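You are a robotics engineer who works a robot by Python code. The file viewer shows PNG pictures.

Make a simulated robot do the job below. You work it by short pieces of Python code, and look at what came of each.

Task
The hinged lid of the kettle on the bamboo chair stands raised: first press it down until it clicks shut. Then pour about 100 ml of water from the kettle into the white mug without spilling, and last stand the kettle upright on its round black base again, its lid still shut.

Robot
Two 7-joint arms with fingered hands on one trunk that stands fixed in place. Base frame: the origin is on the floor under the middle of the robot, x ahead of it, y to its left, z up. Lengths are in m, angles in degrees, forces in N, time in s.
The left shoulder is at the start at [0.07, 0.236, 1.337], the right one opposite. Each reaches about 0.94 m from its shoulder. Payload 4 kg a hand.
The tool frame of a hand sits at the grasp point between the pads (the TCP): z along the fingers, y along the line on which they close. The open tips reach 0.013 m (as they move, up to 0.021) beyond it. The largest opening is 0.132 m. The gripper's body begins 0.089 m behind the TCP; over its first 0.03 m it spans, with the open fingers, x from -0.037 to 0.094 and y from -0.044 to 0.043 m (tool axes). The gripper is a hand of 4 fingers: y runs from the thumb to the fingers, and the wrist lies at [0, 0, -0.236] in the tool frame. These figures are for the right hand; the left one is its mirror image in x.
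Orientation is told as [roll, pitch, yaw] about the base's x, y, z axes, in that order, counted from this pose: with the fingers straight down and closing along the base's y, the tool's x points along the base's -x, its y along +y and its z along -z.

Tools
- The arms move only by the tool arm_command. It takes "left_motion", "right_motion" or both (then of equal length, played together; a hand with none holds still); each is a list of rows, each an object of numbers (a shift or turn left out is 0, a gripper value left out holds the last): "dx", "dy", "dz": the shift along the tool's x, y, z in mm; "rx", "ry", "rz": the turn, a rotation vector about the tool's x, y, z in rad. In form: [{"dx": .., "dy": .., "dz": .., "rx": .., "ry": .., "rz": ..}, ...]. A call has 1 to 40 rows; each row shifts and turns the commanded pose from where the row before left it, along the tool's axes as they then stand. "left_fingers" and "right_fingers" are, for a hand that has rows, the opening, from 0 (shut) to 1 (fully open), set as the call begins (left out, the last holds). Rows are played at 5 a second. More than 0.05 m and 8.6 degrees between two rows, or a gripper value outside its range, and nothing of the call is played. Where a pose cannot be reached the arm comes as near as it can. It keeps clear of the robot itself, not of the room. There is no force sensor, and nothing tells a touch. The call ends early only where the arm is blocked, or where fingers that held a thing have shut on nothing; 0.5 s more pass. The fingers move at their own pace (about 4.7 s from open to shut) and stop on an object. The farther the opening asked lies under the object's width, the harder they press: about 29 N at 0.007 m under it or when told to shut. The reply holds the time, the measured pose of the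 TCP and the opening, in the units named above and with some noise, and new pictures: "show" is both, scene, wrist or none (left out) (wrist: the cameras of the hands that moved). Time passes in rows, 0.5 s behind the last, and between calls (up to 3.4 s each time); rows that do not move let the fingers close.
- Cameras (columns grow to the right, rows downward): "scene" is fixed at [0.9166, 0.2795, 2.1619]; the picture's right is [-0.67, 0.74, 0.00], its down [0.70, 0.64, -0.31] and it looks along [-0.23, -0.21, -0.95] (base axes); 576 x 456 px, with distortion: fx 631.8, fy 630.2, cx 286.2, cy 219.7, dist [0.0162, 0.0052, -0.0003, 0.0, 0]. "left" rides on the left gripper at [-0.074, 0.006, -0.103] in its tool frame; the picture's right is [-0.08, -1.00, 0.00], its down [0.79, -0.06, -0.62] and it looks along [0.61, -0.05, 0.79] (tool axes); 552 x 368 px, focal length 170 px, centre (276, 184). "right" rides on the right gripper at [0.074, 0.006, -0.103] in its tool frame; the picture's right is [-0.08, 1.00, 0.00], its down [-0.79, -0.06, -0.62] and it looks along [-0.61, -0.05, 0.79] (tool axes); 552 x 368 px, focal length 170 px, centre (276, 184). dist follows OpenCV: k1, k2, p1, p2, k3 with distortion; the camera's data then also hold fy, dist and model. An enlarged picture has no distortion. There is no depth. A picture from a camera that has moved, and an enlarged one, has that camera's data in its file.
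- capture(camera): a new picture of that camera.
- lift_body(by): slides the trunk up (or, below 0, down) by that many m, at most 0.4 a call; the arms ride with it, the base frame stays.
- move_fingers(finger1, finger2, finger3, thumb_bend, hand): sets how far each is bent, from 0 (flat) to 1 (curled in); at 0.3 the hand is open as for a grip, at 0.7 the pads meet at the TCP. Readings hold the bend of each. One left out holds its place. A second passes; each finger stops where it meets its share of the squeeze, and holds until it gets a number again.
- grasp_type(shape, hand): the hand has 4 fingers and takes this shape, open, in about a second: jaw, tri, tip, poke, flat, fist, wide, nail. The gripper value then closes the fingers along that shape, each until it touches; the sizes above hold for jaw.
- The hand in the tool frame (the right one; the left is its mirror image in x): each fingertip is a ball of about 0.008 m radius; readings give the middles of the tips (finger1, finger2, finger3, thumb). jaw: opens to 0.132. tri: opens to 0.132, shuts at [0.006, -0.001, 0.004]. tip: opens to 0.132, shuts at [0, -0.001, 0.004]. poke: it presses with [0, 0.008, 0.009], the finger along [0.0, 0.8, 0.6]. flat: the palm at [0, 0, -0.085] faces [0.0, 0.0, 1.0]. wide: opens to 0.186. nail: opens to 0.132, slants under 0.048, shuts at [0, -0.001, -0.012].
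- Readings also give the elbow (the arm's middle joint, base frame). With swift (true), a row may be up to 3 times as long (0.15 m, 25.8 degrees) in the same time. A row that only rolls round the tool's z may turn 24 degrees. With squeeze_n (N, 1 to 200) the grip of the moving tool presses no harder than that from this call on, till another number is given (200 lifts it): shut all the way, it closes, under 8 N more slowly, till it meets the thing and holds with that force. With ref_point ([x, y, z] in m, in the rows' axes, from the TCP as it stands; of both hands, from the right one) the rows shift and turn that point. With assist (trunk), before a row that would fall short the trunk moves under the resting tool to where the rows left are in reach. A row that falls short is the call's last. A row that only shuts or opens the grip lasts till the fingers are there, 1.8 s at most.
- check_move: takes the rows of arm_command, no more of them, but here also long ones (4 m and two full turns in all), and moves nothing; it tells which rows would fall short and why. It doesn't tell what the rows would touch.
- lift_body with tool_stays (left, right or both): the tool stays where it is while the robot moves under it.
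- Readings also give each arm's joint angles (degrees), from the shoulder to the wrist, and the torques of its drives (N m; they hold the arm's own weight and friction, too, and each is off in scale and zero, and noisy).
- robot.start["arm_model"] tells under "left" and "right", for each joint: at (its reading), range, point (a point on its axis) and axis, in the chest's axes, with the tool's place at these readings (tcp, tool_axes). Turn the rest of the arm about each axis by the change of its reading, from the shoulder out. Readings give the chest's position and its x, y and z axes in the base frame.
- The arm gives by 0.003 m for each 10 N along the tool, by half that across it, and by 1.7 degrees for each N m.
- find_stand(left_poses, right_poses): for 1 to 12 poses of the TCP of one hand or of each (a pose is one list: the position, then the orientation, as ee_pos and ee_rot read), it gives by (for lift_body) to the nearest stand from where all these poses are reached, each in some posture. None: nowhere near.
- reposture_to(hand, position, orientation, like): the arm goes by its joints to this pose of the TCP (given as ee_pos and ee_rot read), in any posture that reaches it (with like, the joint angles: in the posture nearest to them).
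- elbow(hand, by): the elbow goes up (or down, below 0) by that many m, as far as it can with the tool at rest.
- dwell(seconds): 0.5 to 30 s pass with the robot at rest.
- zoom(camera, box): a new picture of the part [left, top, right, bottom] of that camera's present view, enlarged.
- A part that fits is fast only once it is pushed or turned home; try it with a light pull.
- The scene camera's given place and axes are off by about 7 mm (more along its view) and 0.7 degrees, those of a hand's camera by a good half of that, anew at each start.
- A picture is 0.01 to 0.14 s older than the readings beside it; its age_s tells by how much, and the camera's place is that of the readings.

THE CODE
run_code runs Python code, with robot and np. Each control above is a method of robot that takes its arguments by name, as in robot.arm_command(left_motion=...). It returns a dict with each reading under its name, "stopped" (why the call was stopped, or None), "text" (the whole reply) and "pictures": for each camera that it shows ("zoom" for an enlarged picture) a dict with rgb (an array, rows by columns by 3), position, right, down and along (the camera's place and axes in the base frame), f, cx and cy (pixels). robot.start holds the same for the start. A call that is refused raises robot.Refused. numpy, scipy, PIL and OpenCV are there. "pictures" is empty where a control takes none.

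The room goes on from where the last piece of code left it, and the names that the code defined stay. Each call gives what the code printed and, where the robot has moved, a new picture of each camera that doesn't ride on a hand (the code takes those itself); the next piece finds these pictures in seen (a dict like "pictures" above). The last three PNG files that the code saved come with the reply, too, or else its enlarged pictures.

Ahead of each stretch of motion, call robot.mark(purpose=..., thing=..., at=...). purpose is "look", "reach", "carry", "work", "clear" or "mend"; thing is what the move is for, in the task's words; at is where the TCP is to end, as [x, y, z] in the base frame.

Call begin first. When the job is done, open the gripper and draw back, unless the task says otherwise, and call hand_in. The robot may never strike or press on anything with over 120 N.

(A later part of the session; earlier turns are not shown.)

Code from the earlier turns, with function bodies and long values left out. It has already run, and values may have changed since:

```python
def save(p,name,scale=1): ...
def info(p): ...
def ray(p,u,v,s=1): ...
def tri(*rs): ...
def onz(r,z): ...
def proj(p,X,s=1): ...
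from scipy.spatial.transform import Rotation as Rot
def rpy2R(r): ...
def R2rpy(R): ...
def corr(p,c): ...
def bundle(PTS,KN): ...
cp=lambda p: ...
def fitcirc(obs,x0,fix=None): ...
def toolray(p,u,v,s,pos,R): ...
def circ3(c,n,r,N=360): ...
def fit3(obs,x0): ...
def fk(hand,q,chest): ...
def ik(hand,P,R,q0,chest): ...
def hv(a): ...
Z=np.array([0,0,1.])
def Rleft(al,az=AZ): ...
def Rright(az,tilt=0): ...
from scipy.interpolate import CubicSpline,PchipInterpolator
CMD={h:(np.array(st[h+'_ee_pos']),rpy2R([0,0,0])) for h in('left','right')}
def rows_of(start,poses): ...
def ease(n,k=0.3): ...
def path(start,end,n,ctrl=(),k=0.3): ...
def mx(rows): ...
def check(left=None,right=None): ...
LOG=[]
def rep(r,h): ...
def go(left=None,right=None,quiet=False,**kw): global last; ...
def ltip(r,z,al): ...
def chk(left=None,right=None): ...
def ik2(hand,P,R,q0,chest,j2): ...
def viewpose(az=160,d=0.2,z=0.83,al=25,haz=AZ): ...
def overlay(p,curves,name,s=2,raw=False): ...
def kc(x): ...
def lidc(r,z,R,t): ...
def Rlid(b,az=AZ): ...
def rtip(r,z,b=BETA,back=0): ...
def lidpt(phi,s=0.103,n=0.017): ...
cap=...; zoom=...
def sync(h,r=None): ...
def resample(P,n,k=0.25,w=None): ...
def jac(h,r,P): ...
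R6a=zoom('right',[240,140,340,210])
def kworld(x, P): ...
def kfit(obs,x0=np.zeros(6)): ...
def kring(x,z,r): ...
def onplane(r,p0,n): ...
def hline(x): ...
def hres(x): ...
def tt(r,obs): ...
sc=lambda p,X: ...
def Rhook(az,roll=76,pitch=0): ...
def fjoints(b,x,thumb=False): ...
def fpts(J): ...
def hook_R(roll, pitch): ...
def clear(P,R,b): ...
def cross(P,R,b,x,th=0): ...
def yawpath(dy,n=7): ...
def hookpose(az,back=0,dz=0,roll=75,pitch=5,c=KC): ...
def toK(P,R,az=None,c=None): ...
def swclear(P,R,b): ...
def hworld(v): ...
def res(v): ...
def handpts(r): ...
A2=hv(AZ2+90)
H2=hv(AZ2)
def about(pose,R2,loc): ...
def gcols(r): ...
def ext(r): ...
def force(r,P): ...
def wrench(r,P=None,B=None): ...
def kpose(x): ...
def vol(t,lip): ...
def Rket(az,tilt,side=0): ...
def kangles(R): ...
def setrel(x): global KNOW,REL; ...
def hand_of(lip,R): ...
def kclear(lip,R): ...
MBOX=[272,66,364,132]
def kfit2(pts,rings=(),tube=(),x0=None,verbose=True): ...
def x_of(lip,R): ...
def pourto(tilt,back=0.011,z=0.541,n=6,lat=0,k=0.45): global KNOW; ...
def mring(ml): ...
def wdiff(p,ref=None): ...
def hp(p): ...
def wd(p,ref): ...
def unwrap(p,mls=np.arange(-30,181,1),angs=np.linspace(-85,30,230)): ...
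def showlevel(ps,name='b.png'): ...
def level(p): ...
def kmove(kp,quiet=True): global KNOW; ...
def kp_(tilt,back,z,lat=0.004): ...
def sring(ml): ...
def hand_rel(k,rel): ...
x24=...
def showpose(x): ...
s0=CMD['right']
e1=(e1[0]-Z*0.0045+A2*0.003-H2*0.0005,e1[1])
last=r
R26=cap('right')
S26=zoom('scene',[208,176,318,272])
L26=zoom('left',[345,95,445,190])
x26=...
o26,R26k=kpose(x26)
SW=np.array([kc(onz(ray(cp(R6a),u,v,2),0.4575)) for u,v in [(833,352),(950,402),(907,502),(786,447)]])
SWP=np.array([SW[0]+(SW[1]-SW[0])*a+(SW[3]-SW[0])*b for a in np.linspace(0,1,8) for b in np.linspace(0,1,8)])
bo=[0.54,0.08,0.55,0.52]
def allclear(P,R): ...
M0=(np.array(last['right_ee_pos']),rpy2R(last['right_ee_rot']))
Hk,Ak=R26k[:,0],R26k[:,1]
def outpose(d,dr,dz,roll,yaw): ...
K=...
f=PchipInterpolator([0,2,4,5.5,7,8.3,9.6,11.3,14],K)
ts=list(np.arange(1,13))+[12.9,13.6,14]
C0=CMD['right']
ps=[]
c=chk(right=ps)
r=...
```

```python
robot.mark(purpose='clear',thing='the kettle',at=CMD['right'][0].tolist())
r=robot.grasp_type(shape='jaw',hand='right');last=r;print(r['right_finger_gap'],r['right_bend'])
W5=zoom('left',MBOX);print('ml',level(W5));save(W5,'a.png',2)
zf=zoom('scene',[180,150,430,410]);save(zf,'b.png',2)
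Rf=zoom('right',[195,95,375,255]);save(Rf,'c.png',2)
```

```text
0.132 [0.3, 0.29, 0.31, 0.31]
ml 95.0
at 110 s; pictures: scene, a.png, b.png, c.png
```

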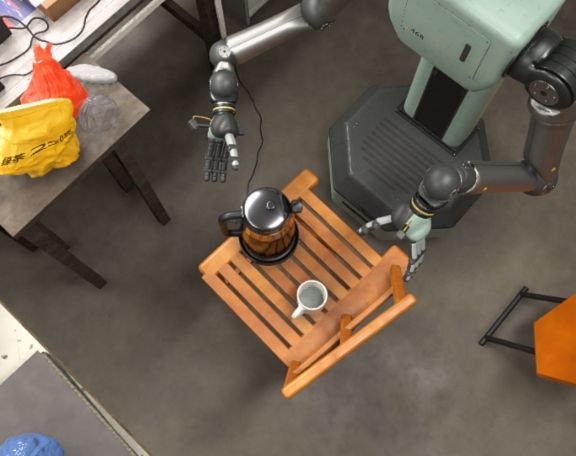

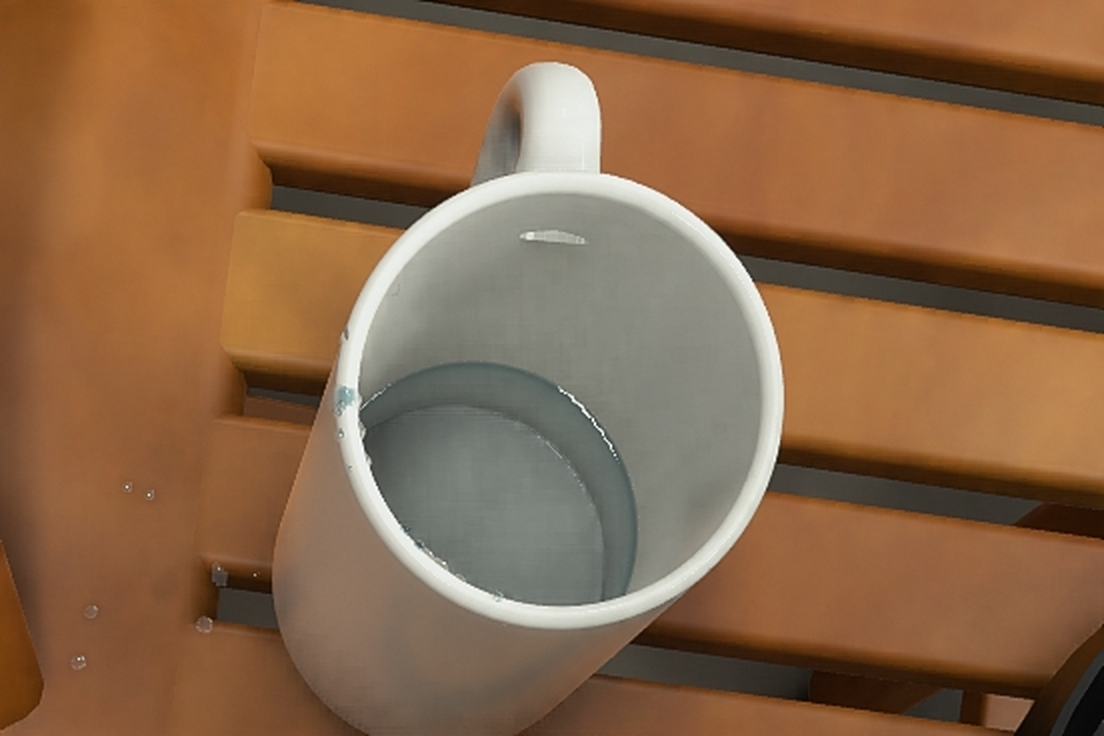

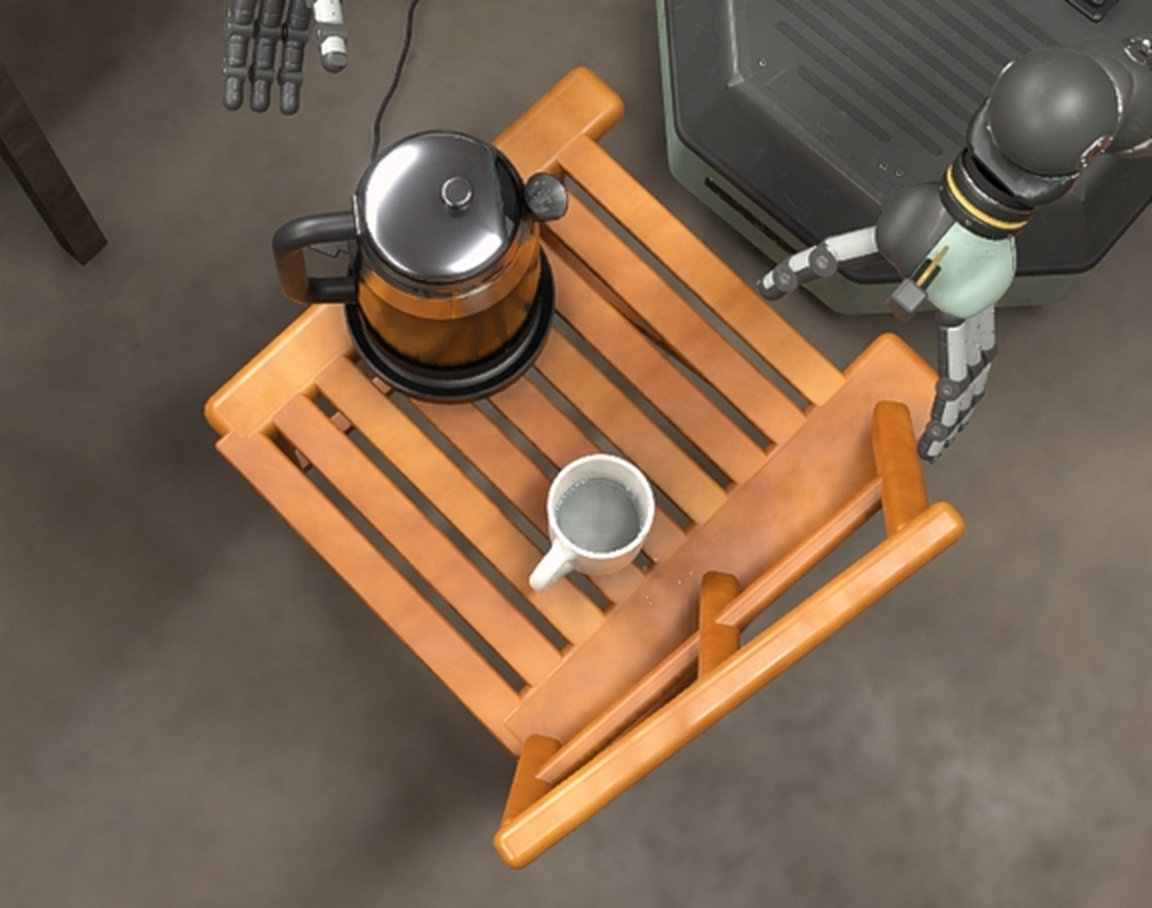

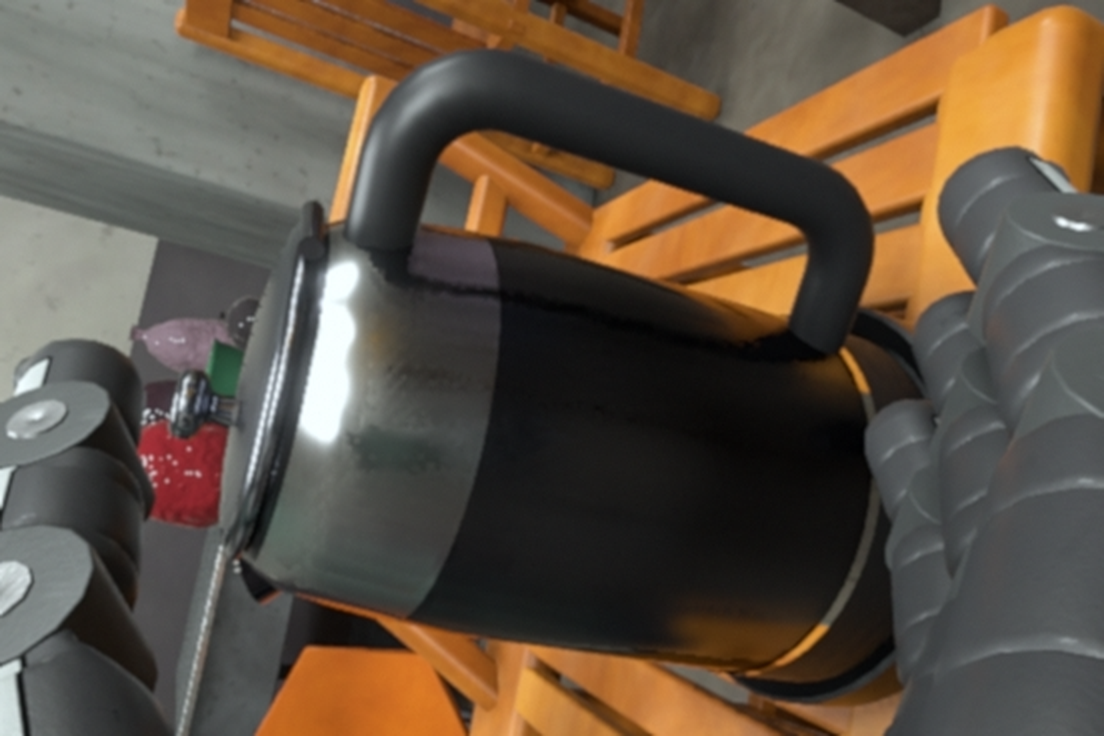

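Request:
hand_in()

```text
Handed in.
```

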